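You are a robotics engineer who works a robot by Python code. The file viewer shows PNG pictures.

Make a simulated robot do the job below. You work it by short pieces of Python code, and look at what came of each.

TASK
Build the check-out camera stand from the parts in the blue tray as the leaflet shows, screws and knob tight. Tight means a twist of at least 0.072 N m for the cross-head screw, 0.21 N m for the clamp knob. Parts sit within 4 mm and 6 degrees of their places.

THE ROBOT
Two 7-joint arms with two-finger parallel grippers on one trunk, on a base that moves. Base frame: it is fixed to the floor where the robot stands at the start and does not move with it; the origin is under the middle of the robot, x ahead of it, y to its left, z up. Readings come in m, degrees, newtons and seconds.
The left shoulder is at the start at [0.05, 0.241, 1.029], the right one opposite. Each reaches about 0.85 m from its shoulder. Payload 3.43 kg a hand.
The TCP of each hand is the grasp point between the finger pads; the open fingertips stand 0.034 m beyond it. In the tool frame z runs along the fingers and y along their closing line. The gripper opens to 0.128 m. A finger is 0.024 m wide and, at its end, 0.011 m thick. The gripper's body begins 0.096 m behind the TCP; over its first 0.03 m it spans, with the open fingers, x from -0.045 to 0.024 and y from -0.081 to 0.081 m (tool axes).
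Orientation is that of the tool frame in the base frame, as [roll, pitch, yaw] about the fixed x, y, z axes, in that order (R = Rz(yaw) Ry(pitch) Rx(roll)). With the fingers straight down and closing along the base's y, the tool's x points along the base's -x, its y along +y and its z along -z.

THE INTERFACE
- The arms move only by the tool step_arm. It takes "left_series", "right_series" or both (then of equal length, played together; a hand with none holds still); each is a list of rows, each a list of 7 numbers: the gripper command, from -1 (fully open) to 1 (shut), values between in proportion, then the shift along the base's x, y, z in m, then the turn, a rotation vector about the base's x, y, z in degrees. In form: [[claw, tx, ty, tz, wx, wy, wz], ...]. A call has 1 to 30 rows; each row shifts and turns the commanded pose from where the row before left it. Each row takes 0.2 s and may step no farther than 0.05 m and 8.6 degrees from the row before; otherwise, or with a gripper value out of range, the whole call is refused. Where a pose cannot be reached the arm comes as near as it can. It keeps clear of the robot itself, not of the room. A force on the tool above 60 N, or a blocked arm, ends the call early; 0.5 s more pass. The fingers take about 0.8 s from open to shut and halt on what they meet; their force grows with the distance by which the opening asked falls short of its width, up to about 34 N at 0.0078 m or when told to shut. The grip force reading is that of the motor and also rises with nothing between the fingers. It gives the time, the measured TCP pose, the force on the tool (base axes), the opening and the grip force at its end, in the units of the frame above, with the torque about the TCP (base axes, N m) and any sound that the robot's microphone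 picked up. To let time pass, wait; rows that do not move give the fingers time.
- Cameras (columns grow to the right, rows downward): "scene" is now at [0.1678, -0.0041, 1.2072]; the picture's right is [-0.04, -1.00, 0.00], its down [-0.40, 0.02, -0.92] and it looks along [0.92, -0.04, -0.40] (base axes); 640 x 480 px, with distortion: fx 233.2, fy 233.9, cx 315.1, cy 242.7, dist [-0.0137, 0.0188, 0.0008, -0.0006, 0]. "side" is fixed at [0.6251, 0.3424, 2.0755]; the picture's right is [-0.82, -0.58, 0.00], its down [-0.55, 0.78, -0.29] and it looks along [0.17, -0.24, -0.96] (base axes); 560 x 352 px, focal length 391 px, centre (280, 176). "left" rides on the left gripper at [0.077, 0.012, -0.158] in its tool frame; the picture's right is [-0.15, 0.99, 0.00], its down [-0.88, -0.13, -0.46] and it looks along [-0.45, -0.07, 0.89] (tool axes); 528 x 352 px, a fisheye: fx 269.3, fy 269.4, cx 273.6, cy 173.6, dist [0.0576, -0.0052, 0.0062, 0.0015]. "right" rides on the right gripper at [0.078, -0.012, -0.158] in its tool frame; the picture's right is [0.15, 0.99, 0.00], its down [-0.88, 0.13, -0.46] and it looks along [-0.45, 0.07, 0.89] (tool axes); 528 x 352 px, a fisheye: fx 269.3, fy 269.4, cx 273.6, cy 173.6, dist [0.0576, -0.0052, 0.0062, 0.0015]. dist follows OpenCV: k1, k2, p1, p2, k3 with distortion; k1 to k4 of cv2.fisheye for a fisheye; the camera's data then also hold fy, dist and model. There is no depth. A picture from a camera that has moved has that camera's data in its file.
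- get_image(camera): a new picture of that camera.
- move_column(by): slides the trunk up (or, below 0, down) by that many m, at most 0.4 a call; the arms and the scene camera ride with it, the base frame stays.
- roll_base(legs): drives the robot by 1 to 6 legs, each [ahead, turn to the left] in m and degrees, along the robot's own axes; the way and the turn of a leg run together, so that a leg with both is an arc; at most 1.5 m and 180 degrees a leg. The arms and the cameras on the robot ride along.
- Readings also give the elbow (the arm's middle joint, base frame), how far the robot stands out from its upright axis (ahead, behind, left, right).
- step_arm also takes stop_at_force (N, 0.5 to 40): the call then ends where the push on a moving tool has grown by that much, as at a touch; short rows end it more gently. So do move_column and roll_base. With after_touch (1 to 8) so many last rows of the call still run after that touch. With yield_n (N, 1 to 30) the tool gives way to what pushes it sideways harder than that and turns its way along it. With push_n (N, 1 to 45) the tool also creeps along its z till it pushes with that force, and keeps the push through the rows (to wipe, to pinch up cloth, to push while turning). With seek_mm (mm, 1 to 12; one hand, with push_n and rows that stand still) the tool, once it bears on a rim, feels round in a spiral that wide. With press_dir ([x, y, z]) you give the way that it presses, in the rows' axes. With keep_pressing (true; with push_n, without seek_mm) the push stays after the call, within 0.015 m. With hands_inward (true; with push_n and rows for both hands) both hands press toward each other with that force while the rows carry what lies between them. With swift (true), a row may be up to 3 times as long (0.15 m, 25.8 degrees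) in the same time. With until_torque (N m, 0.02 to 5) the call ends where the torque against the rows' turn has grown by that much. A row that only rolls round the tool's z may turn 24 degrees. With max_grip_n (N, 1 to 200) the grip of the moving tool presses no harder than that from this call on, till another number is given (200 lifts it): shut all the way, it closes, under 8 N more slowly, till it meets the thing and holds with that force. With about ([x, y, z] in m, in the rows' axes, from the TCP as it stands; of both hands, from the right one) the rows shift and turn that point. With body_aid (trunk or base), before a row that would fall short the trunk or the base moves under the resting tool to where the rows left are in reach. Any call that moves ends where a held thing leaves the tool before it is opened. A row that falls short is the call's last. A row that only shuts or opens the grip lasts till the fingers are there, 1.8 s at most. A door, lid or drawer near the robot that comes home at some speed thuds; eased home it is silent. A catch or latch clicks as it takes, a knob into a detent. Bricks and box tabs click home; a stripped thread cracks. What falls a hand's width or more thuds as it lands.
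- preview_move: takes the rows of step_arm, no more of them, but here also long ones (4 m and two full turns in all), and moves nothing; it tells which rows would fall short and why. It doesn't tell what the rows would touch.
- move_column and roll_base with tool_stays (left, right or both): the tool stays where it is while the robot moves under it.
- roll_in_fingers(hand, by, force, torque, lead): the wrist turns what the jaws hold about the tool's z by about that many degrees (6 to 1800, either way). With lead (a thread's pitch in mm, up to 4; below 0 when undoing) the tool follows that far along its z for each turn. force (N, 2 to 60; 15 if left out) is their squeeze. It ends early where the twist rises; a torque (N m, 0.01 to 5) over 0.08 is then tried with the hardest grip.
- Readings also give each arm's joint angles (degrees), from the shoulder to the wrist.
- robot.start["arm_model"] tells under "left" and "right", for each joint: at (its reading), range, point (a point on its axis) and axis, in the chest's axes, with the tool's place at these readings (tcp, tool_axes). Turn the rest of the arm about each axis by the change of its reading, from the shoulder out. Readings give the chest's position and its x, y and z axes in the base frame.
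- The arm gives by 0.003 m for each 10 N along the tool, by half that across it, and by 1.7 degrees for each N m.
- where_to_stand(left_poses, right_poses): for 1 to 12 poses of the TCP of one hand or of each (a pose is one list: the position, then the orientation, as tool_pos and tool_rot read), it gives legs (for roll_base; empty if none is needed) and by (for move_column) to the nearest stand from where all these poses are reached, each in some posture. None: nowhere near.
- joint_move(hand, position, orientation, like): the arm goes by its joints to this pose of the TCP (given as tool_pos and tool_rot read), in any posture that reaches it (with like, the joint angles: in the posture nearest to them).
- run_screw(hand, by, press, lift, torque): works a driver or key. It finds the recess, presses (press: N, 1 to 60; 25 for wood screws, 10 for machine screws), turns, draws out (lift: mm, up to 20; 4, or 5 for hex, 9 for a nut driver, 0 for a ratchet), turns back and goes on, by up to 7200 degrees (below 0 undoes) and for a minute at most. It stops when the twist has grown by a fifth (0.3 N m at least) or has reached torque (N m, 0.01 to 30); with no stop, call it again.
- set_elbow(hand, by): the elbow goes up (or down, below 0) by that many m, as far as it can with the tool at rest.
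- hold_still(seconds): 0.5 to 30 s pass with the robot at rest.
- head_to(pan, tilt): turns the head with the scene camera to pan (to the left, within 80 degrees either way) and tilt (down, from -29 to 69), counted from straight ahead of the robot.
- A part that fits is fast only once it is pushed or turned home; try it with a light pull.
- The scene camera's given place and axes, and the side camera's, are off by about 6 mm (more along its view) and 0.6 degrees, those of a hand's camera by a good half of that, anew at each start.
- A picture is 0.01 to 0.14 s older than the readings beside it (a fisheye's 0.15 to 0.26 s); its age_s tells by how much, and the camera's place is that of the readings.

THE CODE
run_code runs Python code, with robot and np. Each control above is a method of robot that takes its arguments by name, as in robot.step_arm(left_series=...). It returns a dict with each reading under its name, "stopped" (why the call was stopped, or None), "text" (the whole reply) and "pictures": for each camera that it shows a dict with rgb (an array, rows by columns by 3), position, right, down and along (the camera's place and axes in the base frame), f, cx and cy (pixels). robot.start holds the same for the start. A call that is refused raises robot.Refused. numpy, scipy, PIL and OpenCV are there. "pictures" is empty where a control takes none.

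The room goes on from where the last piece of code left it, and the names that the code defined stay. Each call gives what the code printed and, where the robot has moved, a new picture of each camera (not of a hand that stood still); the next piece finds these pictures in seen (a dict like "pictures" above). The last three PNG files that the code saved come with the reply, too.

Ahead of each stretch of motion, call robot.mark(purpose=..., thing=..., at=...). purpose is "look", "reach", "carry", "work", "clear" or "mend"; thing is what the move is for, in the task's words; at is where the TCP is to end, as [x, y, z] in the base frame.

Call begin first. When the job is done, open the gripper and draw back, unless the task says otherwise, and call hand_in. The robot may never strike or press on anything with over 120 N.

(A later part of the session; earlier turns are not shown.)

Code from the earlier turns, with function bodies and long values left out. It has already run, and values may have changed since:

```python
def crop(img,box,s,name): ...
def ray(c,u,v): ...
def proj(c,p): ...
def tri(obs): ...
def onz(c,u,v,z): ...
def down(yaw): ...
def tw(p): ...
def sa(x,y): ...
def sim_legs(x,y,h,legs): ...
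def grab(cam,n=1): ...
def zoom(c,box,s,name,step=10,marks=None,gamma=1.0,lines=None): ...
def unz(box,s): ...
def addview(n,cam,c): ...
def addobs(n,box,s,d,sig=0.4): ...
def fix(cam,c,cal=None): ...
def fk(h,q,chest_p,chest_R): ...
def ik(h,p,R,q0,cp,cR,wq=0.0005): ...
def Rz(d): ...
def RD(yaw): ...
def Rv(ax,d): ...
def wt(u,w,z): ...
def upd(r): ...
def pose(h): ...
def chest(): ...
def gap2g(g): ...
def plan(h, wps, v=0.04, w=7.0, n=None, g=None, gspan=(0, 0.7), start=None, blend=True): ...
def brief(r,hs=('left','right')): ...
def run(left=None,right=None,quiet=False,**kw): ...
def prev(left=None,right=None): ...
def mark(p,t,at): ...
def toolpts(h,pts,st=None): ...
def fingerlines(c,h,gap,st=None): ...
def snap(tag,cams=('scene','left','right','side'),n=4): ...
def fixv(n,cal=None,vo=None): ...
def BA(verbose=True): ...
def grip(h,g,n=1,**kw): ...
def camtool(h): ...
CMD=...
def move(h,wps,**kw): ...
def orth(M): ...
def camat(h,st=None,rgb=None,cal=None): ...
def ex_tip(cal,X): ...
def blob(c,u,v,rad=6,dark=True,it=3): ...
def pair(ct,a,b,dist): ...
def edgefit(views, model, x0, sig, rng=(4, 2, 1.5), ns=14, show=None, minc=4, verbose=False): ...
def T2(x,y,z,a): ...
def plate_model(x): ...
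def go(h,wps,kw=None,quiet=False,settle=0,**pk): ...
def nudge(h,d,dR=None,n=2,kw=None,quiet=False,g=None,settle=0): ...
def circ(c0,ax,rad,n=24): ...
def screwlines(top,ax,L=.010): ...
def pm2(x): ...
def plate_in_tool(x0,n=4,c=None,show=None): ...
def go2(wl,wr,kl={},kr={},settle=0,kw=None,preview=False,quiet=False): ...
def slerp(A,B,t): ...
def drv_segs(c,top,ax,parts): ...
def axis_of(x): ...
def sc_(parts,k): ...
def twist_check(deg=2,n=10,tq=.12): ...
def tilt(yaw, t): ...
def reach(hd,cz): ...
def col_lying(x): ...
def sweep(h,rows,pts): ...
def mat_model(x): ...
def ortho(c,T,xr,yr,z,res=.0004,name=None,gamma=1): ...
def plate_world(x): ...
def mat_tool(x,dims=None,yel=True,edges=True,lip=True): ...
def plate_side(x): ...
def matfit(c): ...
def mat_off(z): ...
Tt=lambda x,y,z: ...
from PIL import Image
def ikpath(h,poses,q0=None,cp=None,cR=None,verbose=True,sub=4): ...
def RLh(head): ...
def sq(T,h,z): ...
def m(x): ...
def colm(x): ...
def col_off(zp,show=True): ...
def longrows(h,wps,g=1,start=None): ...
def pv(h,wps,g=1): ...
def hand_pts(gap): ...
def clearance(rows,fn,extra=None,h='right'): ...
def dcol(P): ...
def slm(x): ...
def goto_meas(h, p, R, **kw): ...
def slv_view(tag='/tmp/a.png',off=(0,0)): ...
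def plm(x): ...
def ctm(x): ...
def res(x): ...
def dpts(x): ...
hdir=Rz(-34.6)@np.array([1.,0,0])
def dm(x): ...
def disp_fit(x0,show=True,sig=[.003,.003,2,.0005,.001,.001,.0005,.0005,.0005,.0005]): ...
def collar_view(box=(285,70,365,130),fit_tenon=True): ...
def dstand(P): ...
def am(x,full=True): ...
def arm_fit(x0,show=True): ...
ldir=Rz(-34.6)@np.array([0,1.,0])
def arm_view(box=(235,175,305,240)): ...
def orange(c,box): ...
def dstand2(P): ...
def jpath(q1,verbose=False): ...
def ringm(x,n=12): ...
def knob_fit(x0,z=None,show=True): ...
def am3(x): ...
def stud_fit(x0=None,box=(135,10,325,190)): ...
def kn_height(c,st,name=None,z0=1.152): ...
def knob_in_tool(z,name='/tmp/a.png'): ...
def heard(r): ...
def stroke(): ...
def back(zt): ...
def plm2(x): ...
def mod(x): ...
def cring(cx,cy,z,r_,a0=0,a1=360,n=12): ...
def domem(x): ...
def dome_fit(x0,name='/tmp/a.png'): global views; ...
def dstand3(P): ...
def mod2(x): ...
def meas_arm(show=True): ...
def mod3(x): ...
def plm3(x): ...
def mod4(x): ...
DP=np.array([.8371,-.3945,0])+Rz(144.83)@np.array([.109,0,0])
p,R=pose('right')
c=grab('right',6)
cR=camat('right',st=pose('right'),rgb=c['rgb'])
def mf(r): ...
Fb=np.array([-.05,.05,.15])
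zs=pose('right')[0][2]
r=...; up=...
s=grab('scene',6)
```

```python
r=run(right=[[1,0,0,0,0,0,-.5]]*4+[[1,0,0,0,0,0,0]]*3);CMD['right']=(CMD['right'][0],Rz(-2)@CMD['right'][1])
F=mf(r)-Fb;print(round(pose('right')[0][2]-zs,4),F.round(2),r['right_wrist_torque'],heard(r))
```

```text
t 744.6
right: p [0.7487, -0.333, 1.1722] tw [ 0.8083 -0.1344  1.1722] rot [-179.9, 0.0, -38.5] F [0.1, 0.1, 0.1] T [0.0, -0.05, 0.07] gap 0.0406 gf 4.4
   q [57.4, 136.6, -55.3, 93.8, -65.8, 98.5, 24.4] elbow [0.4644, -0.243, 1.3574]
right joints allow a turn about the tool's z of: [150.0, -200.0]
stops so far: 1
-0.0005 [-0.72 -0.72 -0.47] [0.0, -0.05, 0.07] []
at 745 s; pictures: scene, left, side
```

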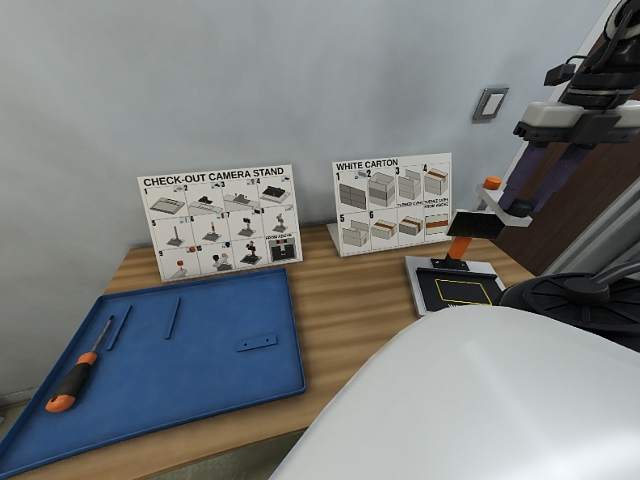

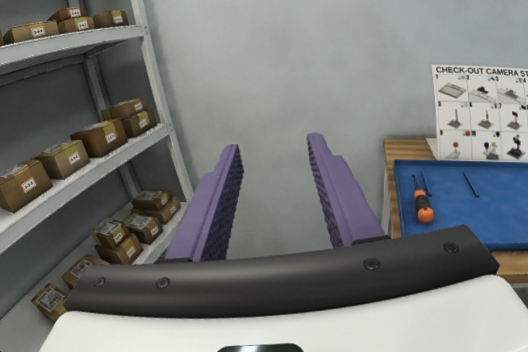

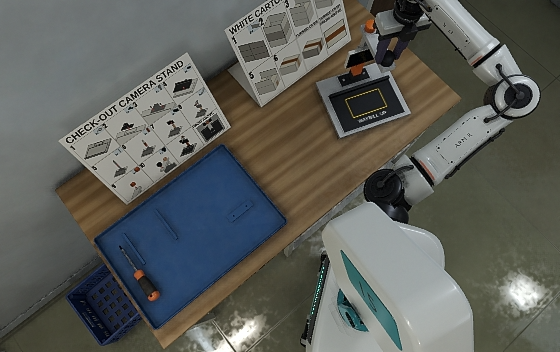

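```python
zs=pose('right')[0][2];up=0
for k in range(10):
    r=run(right=[[1,0,0,.0003,0,0,0]]+[[1,0,0,0,0,0,0]]*4,quiet=True);up+=.0003
    F=mf(r)-Fb;print(round(up,4),pose('right')[0],round(pose('right')[0][2]-zs,4),F.round(2),r['right_wrist_torque'],heard(r))
    if F[2]<-1.8 or heard(r) or pose('right')[0][2]-zs>.002: break
CMD['right']=(CMD['right'][0]+[0,0,up],CMD['right'][1])
s=grab('scene',6);zoom(s,(480,170,560,240),12,'c.png',step=20,gamma=.6)
```

```text
0.0003 [ 0.7482 -0.3329  1.1721] -0.0001 [ 0.76 -0.44 -0.99] [0.03, -0.09, 0.0] []
0.0006 [ 0.7483 -0.3326  1.1722] 0.0 [ 0.79 -2.09 -2.54] [-0.09, 0.0, -0.04] []
at 747 s; pictures: scene, left, side, c.png
```

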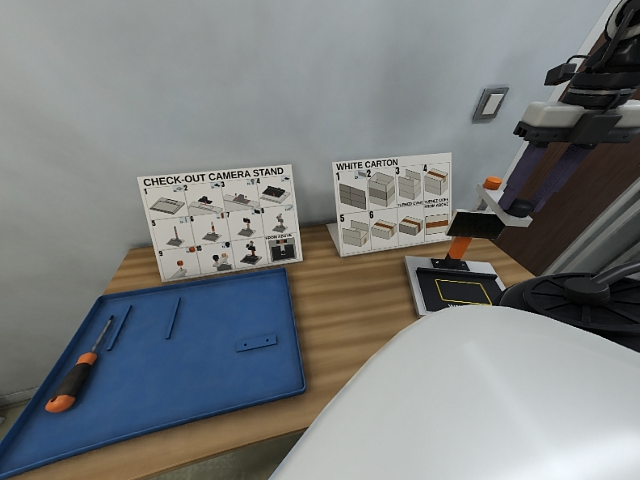

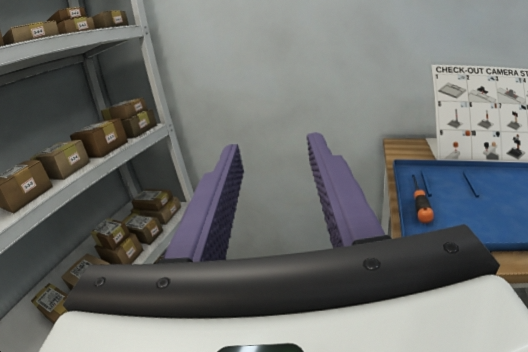

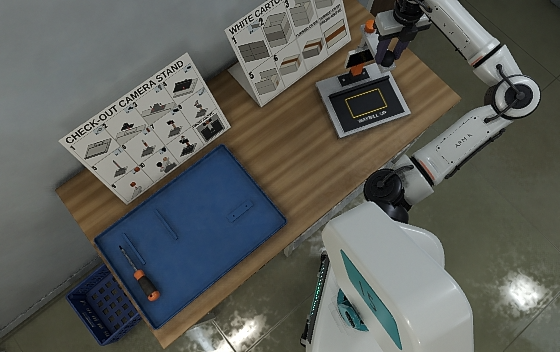

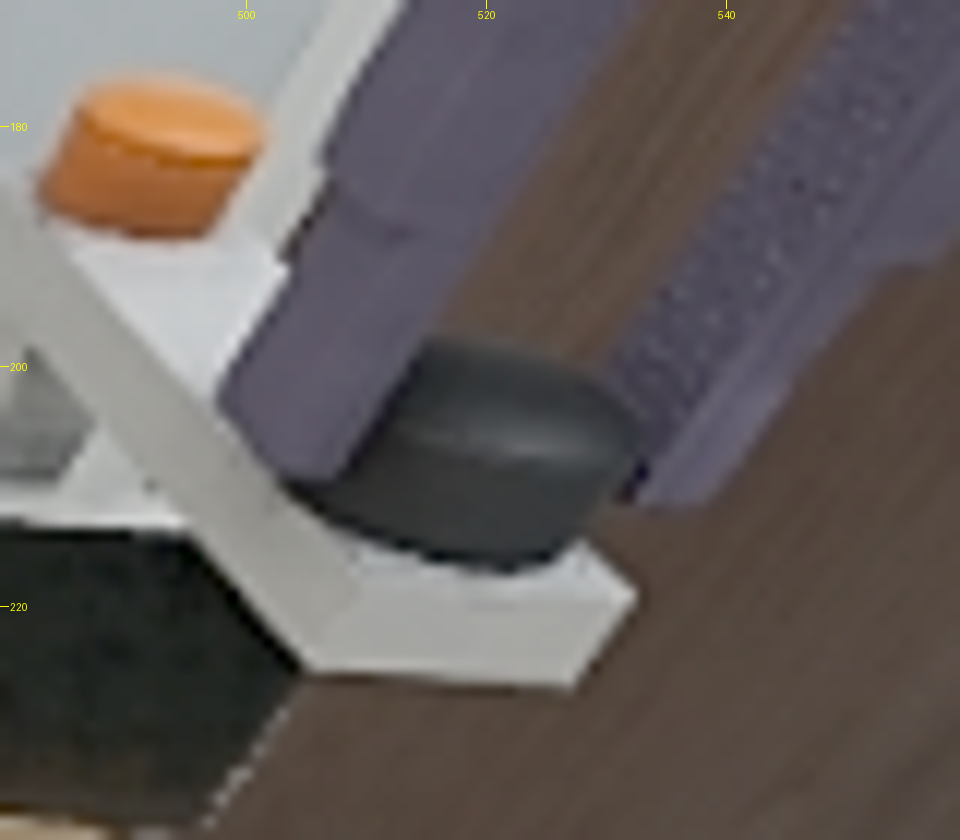

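```python
r=run(right=[[1,0,0,0,0,0,0]]*4,max_grip_n=1.5);print(heard(r),(mf(r)-Fb).round(2))
if r['right_grasp_force']<2.6 and not heard(r):
    zs=pose('right')[0][2]
    r=run(right=[[1,0,0,.0006,0,0,0]]*8+[[1,0,0,0,0,0,0]]*3);print(heard(r),(mf(r)-Fb).round(2),pose('right')[0][2]-zs)
    CMD['right']=(CMD['right'][0]+[0,0,.0048],CMD['right'][1])
s=grab('scene',6);zoom(s,(480,170,560,240),12,'c.png',step=20,gamma=.6)
```

```text
t 747.7
right: p [0.7475, -0.3321, 1.1742] tw [ 0.8069 -0.1339  1.1742] rot [-179.8, -0.1, -38.8] F [0.8, -0.5, -2.3] T [-0.04, 0.0, 0.01] gap 0.0406 gf 3.4
   q [57.5, 136.9, -55.3, 94.1, -65.8, 98.4, 24.6] elbow [0.4674, -0.2418, 1.3574]
right joints allow a turn about the tool's z of: [150.0, -200.0]
stops so far: 1
[] [ 0.99 -1.51 -1.99]
at 748 s; pictures: scene, left, side, c.png
```

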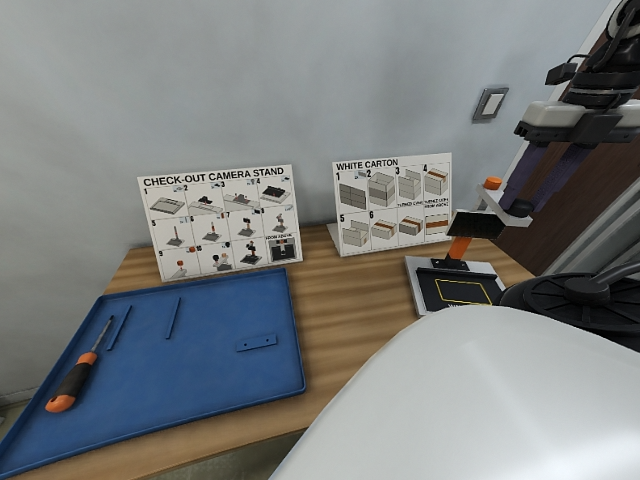

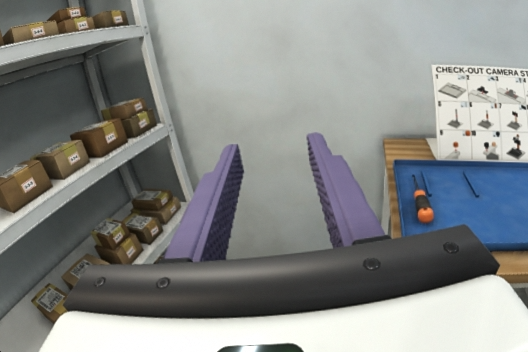

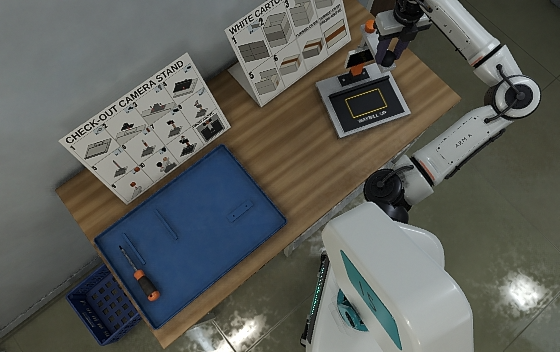

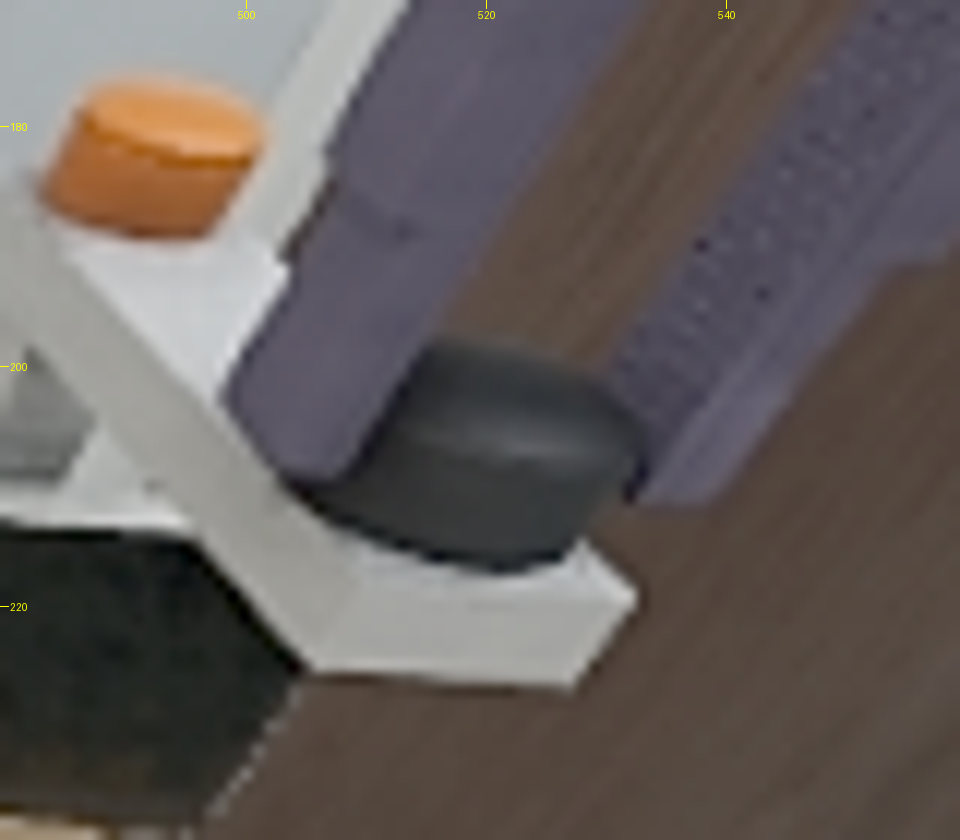

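```python
zs=pose('right')[0][2];up=0
c0=grab('right',4)
for k in range(3):
    r=run(right=[[1,0,0,.0005,0,0,0]]*3+[[1,0,0,0,0,0,0]]*2,quiet=True);up+=.0015
    F=mf(r)-Fb;print(up,round(pose('right')[0][2]-zs,4),F.round(2),r['right_wrist_force'],r['right_grasp_force'],r['right_finger_gap'],heard(r))
    if heard(r) or F[2]<-3.8: break
CMD['right']=(CMD['right'][0]+[0,0,up],CMD['right'][1])
s=grab('scene',6);zoom(s,(480,170,560,240),12,'c.png',step=20,gamma=.6)
c1=grab('right',4)
im=Image.new('RGB',(1200,660));im.paste(zoom(c0,(225,100,325,210),6,None,gamma=.7),(0,0));im.paste(zoom(c1,(225,100,325,210),6,None,gamma=.7),(600,0));im.save('b.png')
```

```text
0.0015 0.0017 [ 0.62 -1.33 -2.76] [0.8, -2.0, -1.5] 2.7 0.0407 []
0.003 0.0025 [-0.93 -1.82 -1.93] [-1.8, -1.0, -2.0] 2.1 0.0407 []
0.0045000000000000005 0.0039 [-1.05 -0.46 -3.11] [-0.1, 0.2, -2.1] 2.0 0.0405 []
at 751 s; pictures: scene, right, left, side, c.png, b.png
```

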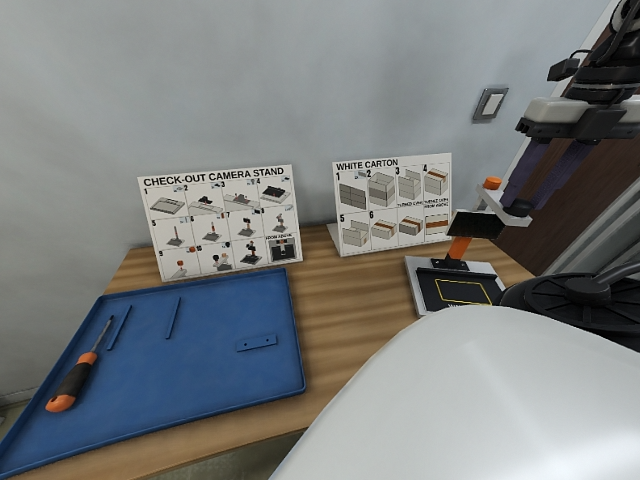

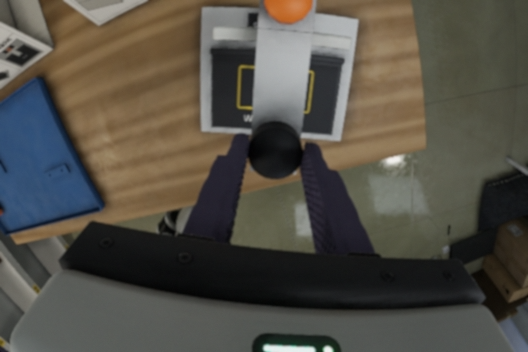

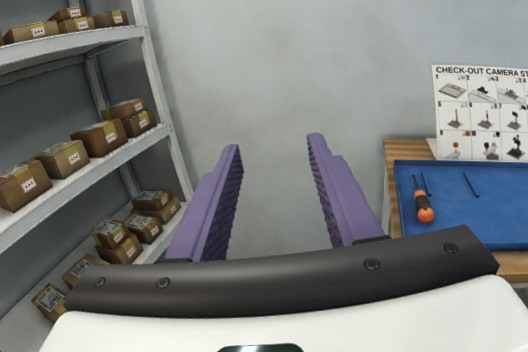

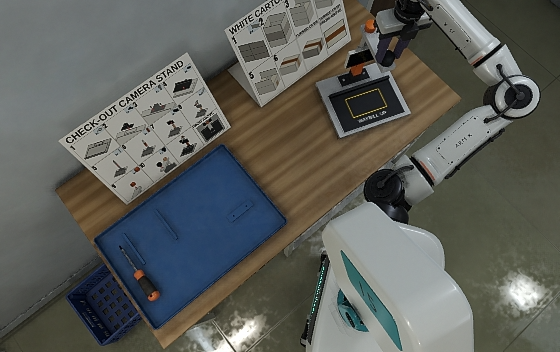

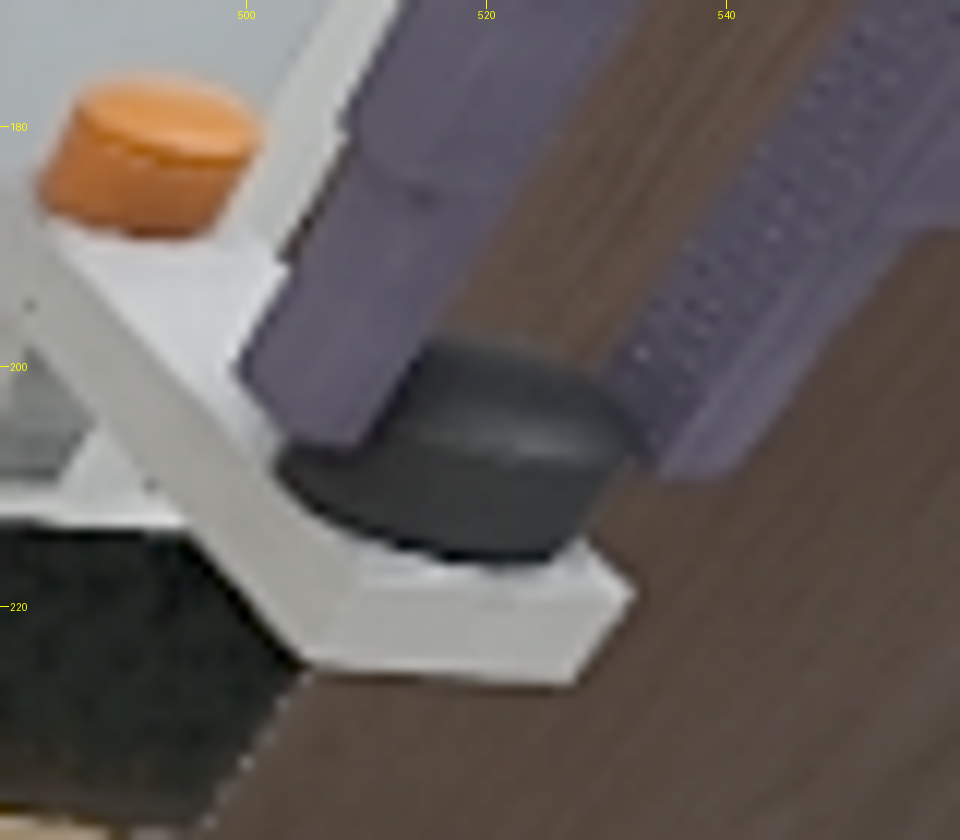

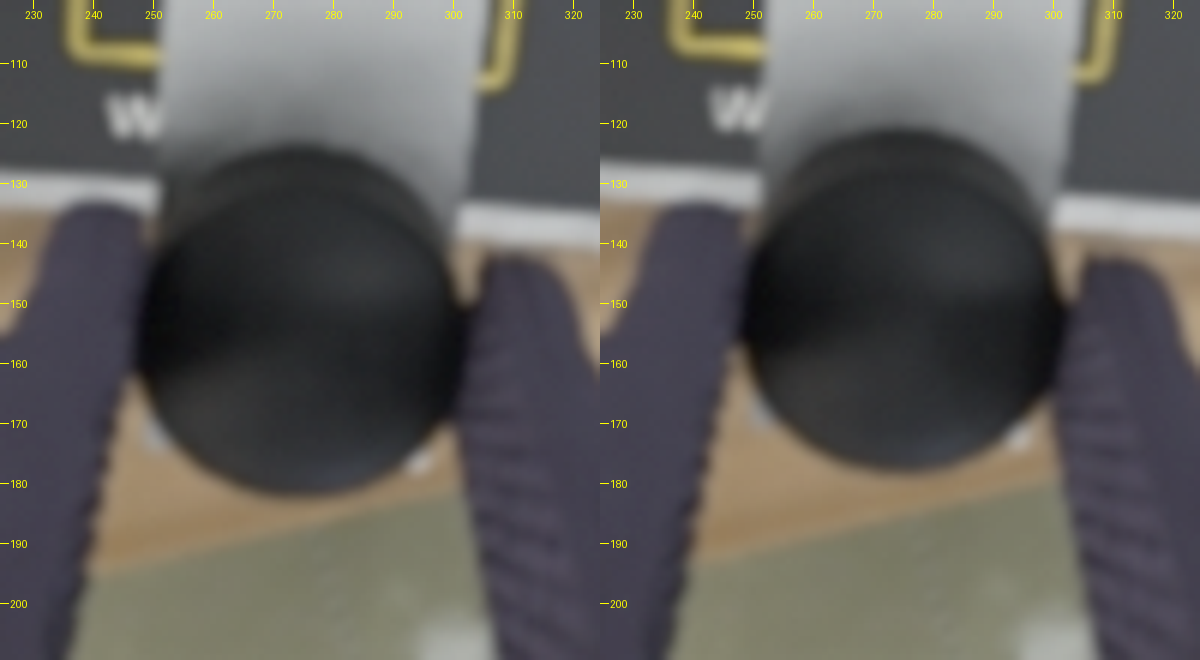

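```python
p,R=pose('right');Rr=CMD['right'][1];CMD['right']=(p,Rr)
for nm,e,Re in [('left',p+ldir*.17+[0,0,.06],Rz(15)@Rr),('leftfront',p+ldir*.15-hdir*.05+[0,0,.06],Rz(15)@Rr),('left2',p+ldir*.2+[0,0,.045],Rz(25)@Rr)]:
    wp=[(p+[0,0,.04],Rr),(e,Re)]
    rows=plan('right',wp,start=CMD['right'],n=9);print(nm,e.round(3));prev(right=rows)
    ikpath('right',[('up',)+wp[0],('end',)+wp[1]])
    qe=ikpath('right',[('up',)+wp[0],('end',)+wp[1]],verbose=False);print(np.round(fk('right',qe,*chest())[2],3))
```

```text
left [ 0.845 -0.192  1.238]
9 rows: every row is in reach
up [ 54. 136. -48.  88. -64. 105.  23.] err 0.0000 0.0 margin 10 (J6) elbow tw [ 0.52 -0.11  1.37]
end [ 33. 128. -21.  96. -56. 103.  35.] err 0.0000 0.0 margin 12 (J6) elbow tw [ 0.6  -0.09  1.4 ]
[[ 0.534  0.088  1.232]
 [ 0.555  0.027  1.232]
 [ 0.55  -0.052  1.28 ]
 [ 0.557 -0.236  1.397]
 [ 0.65  -0.233  1.429]
 [ 0.845 -0.192  1.474]
 [ 0.845 -0.192  1.419]]
leftfront [ 0.792 -0.181  1.238]
9 rows: every row is in reach
up [ 54. 136. -48.  88. -64. 105.  23.] err 0.0000 0.0 margin 10 (J6) elbow tw [ 0.52 -0.11  1.37]
end [ 44. 134. -27. 106. -53. 103.  37.] err 0.0000 0.0 margin 12 (J6) elbow tw [ 0.55 -0.1   1.39]
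[[ 0.534  0.088  1.232]
 [ 0.555  0.027  1.232]
 [ 0.535 -0.051  1.278]
 [ 0.508 -0.234  1.393]
 [ 0.599 -0.228  1.427]
 [ 0.792 -0.181  1.474]
 [ 0.792 -0.181  1.419]]
left2 [ 0.862 -0.168  1.223]
9 rows: every row is in reach
up [ 54. 136. -48.  88. -64. 105.  23.] err 0.0000 0.0 margin 10 (J6) elbow tw [ 0.52 -0.11  1.37]
end [ 30. 124. -17.  98. -58. 101.  31.] err 0.0000 0.0 margin 14 (J6) elbow tw [ 0.62 -0.09  1.39]
[[ 0.534  0.088  1.232]
 [ 0.555  0.027  1.232]
 [ 0.557 -0.054  1.277]
 [ 0.578 -0.239  1.39 ]
 [ 0.671 -0.228  1.419]
 [ 0.862 -0.168  1.459]
 [ 0.862 -0.168  1.404]]
at 751 s; pictures: scene, side
```

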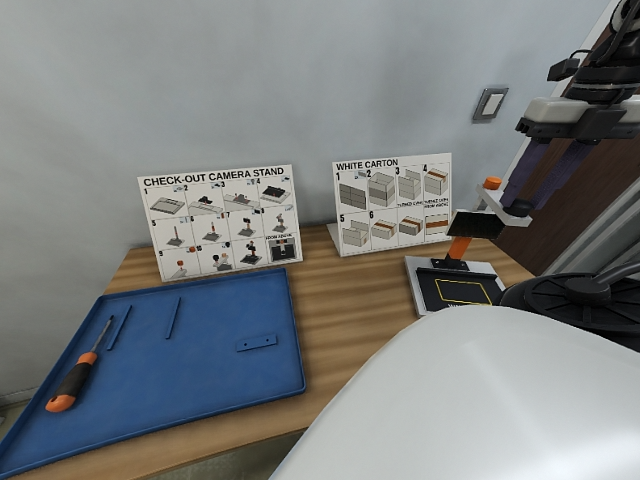

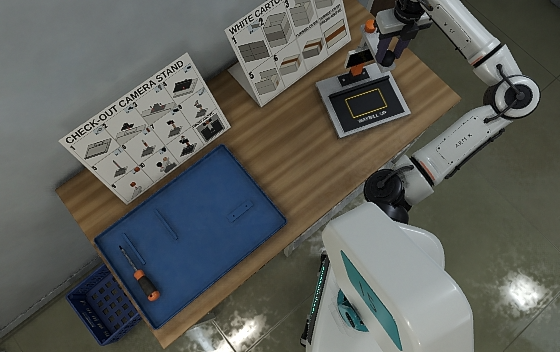

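```python
e=p+ldir*.17+np.array([0,0,.06]);Re=Rz(15)@Rr
mark('clear','camera stand',e)
g=gap2g(.075)
r=run(right=[[g,0,0,.0001,0,0,0]]*4,max_grip_n=200);print(heard(r))
if r['right_finger_gap']>.06 and not heard(r):
    rows=plan('right',[(p+[0,0,.048],Rr),(e,Re)],start=(p,Rr),n=10)
    cum=np.cumsum(np.array(rows)[:,1:4],0);print([(round(float(c_@ldir),3),round(float(c_[2]),3)) for c_ in cum])
    r=go('right',[(p+[0,0,.048],Rr),(e,Re)],n=10,settle=1);print(heard(r))
s=grab('scene',8);zoom(s,(390,150,570,330),6,'c.png',step=20,gamma=.7)
sd=grab('side',8);zoom(sd,(290,0,440,150),7,'a.png',step=20,gamma=.7)
zoom(s,(135,155,310,290),6,'b.png',step=0,gamma=.9)
```

```text
t 753.2
right: p [0.7479, -0.3325, 1.1792] tw [ 0.8074 -0.1341  1.1792] rot [-179.8, -0.1, -38.8] F [0.2, 0.7, 0.4] T [0.01, 0.03, 0.02] gap 0.0746 gf 0.1
   q [57.6, 136.4, -54.1, 93.3, -66.0, 99.9, 24.7] elbow [0.4659, -0.2446, 1.3569]
right joints allow a turn about the tool's z of: [150.0, -200.0]
stops so far: 1
[]
[(0.0, 0.011), (0.002, 0.028), (0.012, 0.044), (0.035, 0.05), (0.062, 0.052), (0.089, 0.054), (0.116, 0.056), (0.142, 0.058), (0.16, 0.059), (0.17, 0.06)]
t 755.7
right: p [0.8456, -0.1907, 1.2407] tw [0.8664 0.0276 1.2407] rot [179.8, 0.0, -23.6] F [0.2, 0.3, -0.2] T [0.02, -0.02, -0.02] gap 0.0746 gf 0.0
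   q [31.0, 130.3, -21.0, 95.9, -54.1, 101.0, 34.3] elbow [0.5563, -0.229, 1.4101]
right joints allow a turn about the tool's z of: [150.0, -210.0]
stops so far: 1
[]
at 756 s; pictures: scene, right, side, c.png, a.png, b.png
```

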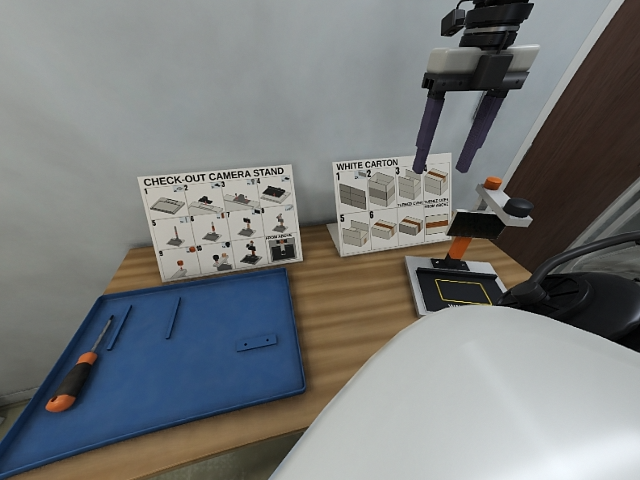

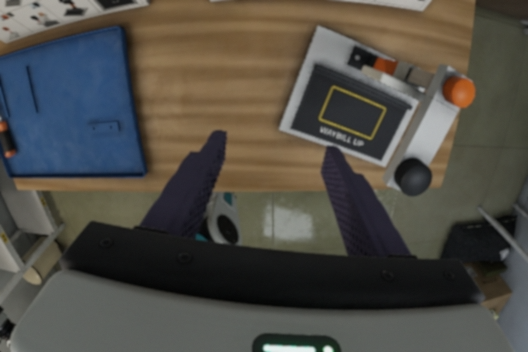

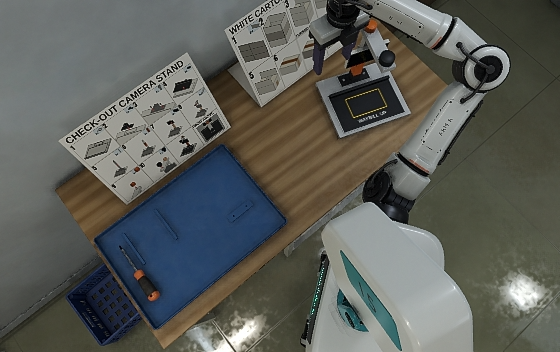

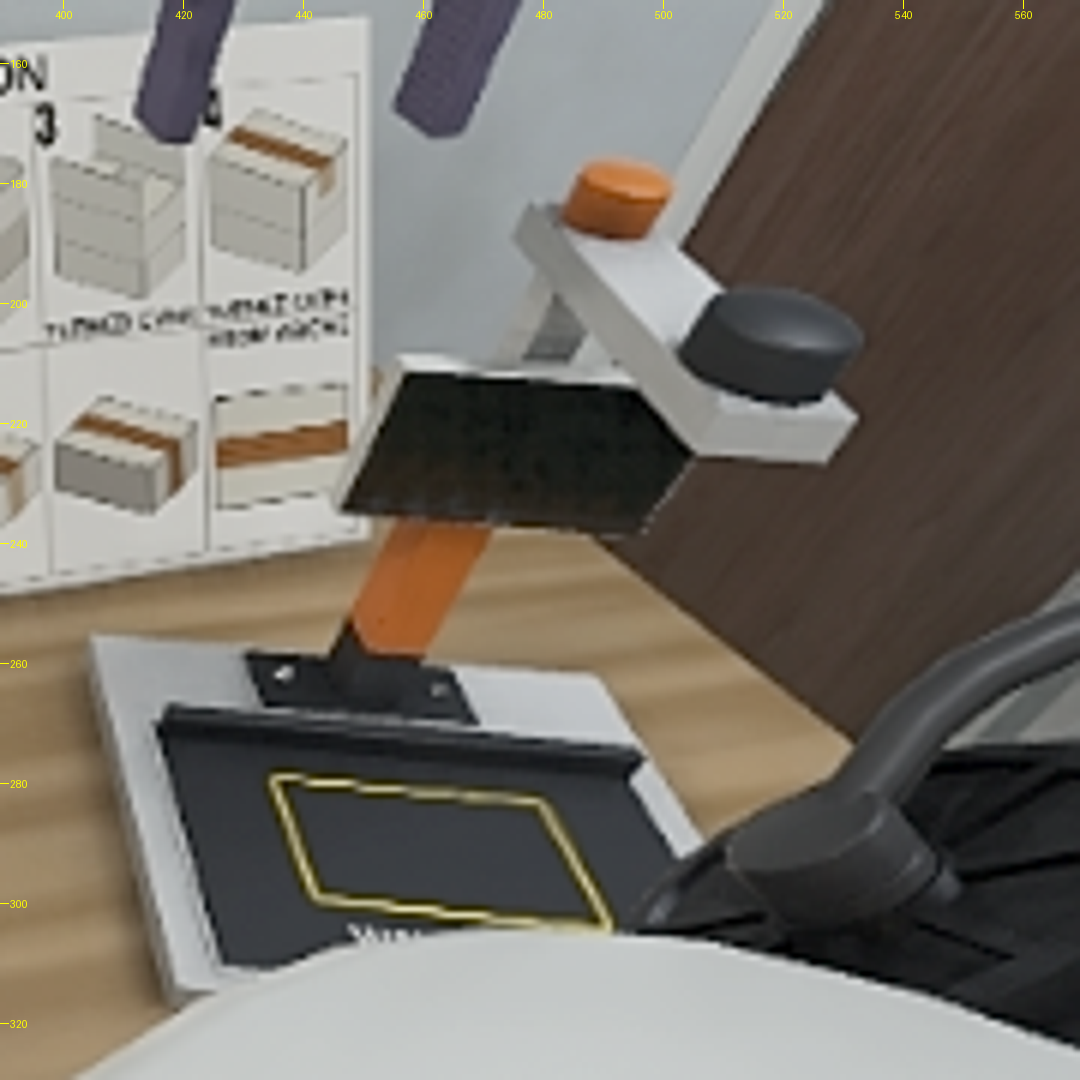

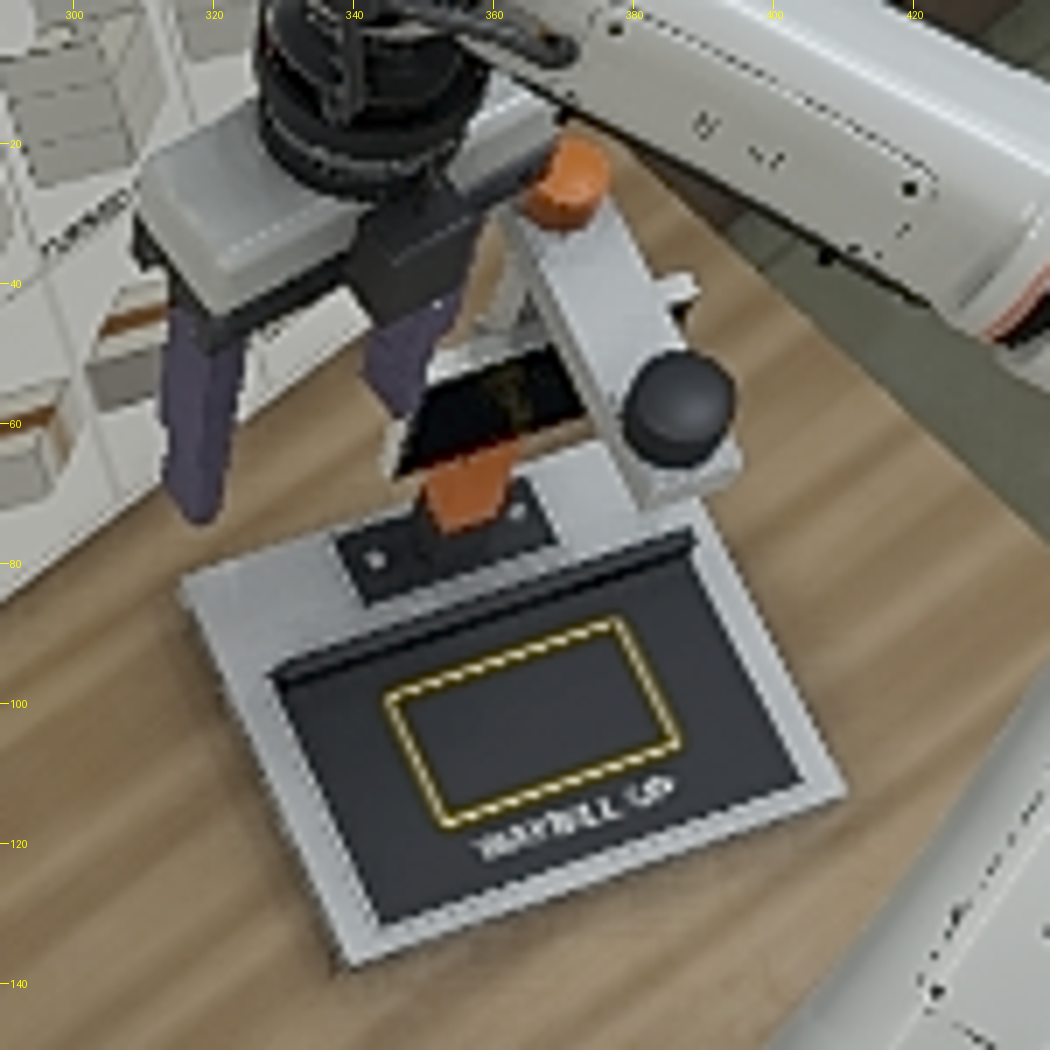

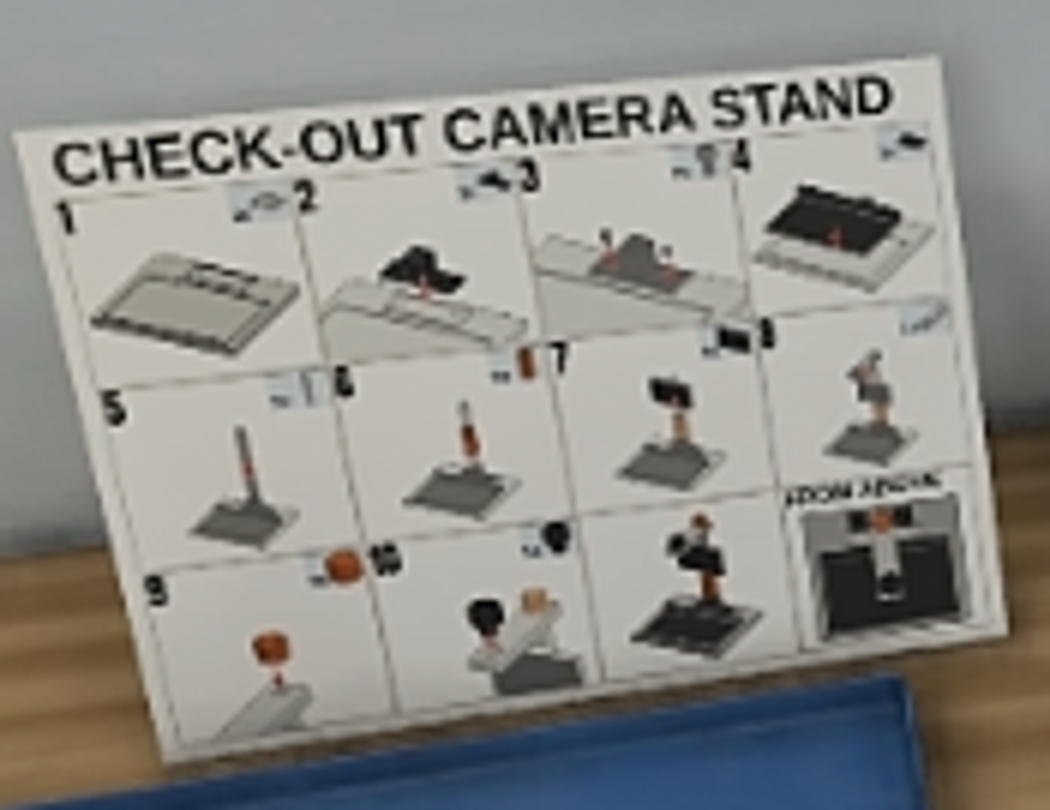

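```python
c=grab('right',8);zoom(c,(270,10,490,210),5,'a.png',step=20,gamma=.7)
cR=camat('right',st=pose('right'),rgb=c['rgb'])
xp=edgefit([cR],plm2,[0.8382,-0.3945,-34.7],[.003,.003,1],verbose=True);print(xp)
```

```text
n 40 med px 0.09574055496004556
[  0.8395  -0.392  -34.5783]
at 756 s; pictures: a.png
```

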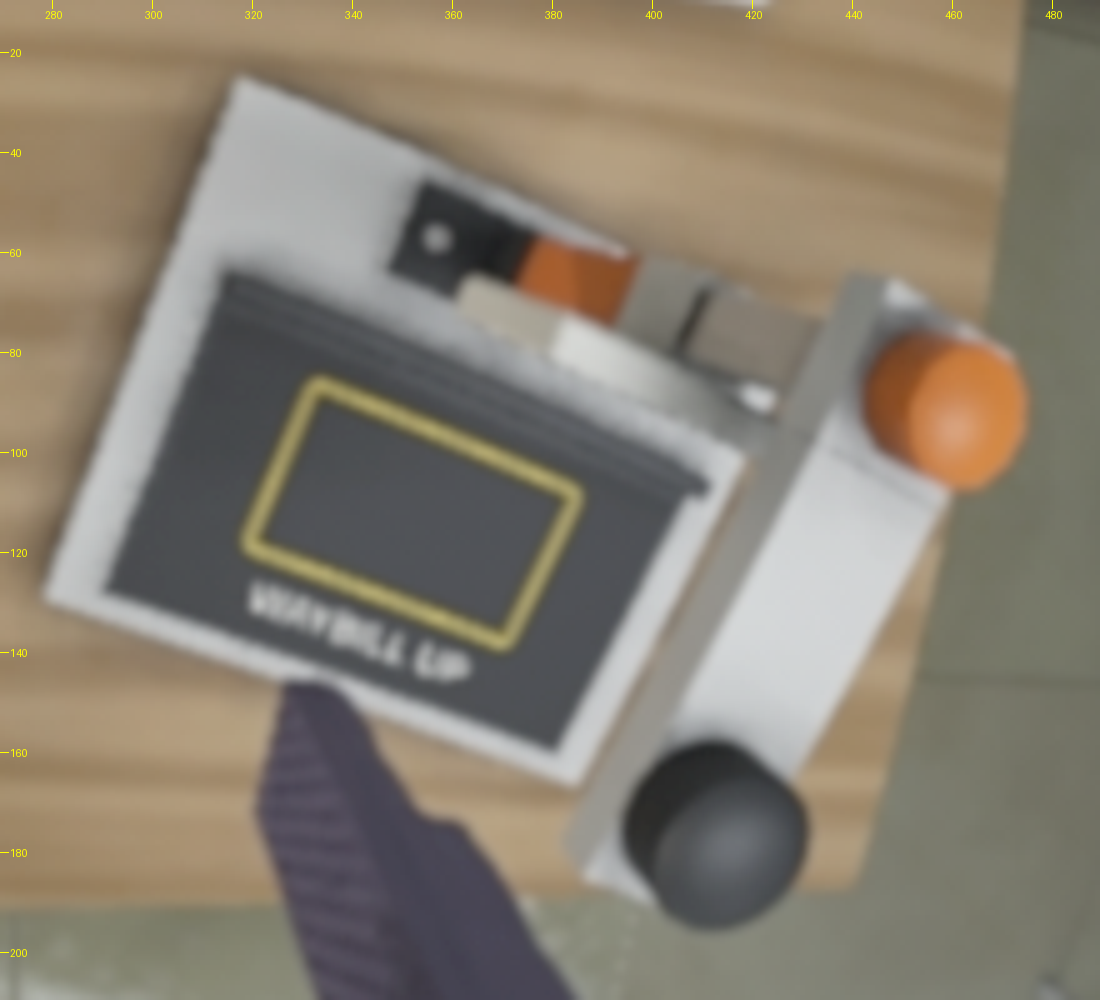

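Request:
hand_in()

```text
Handed in.
```

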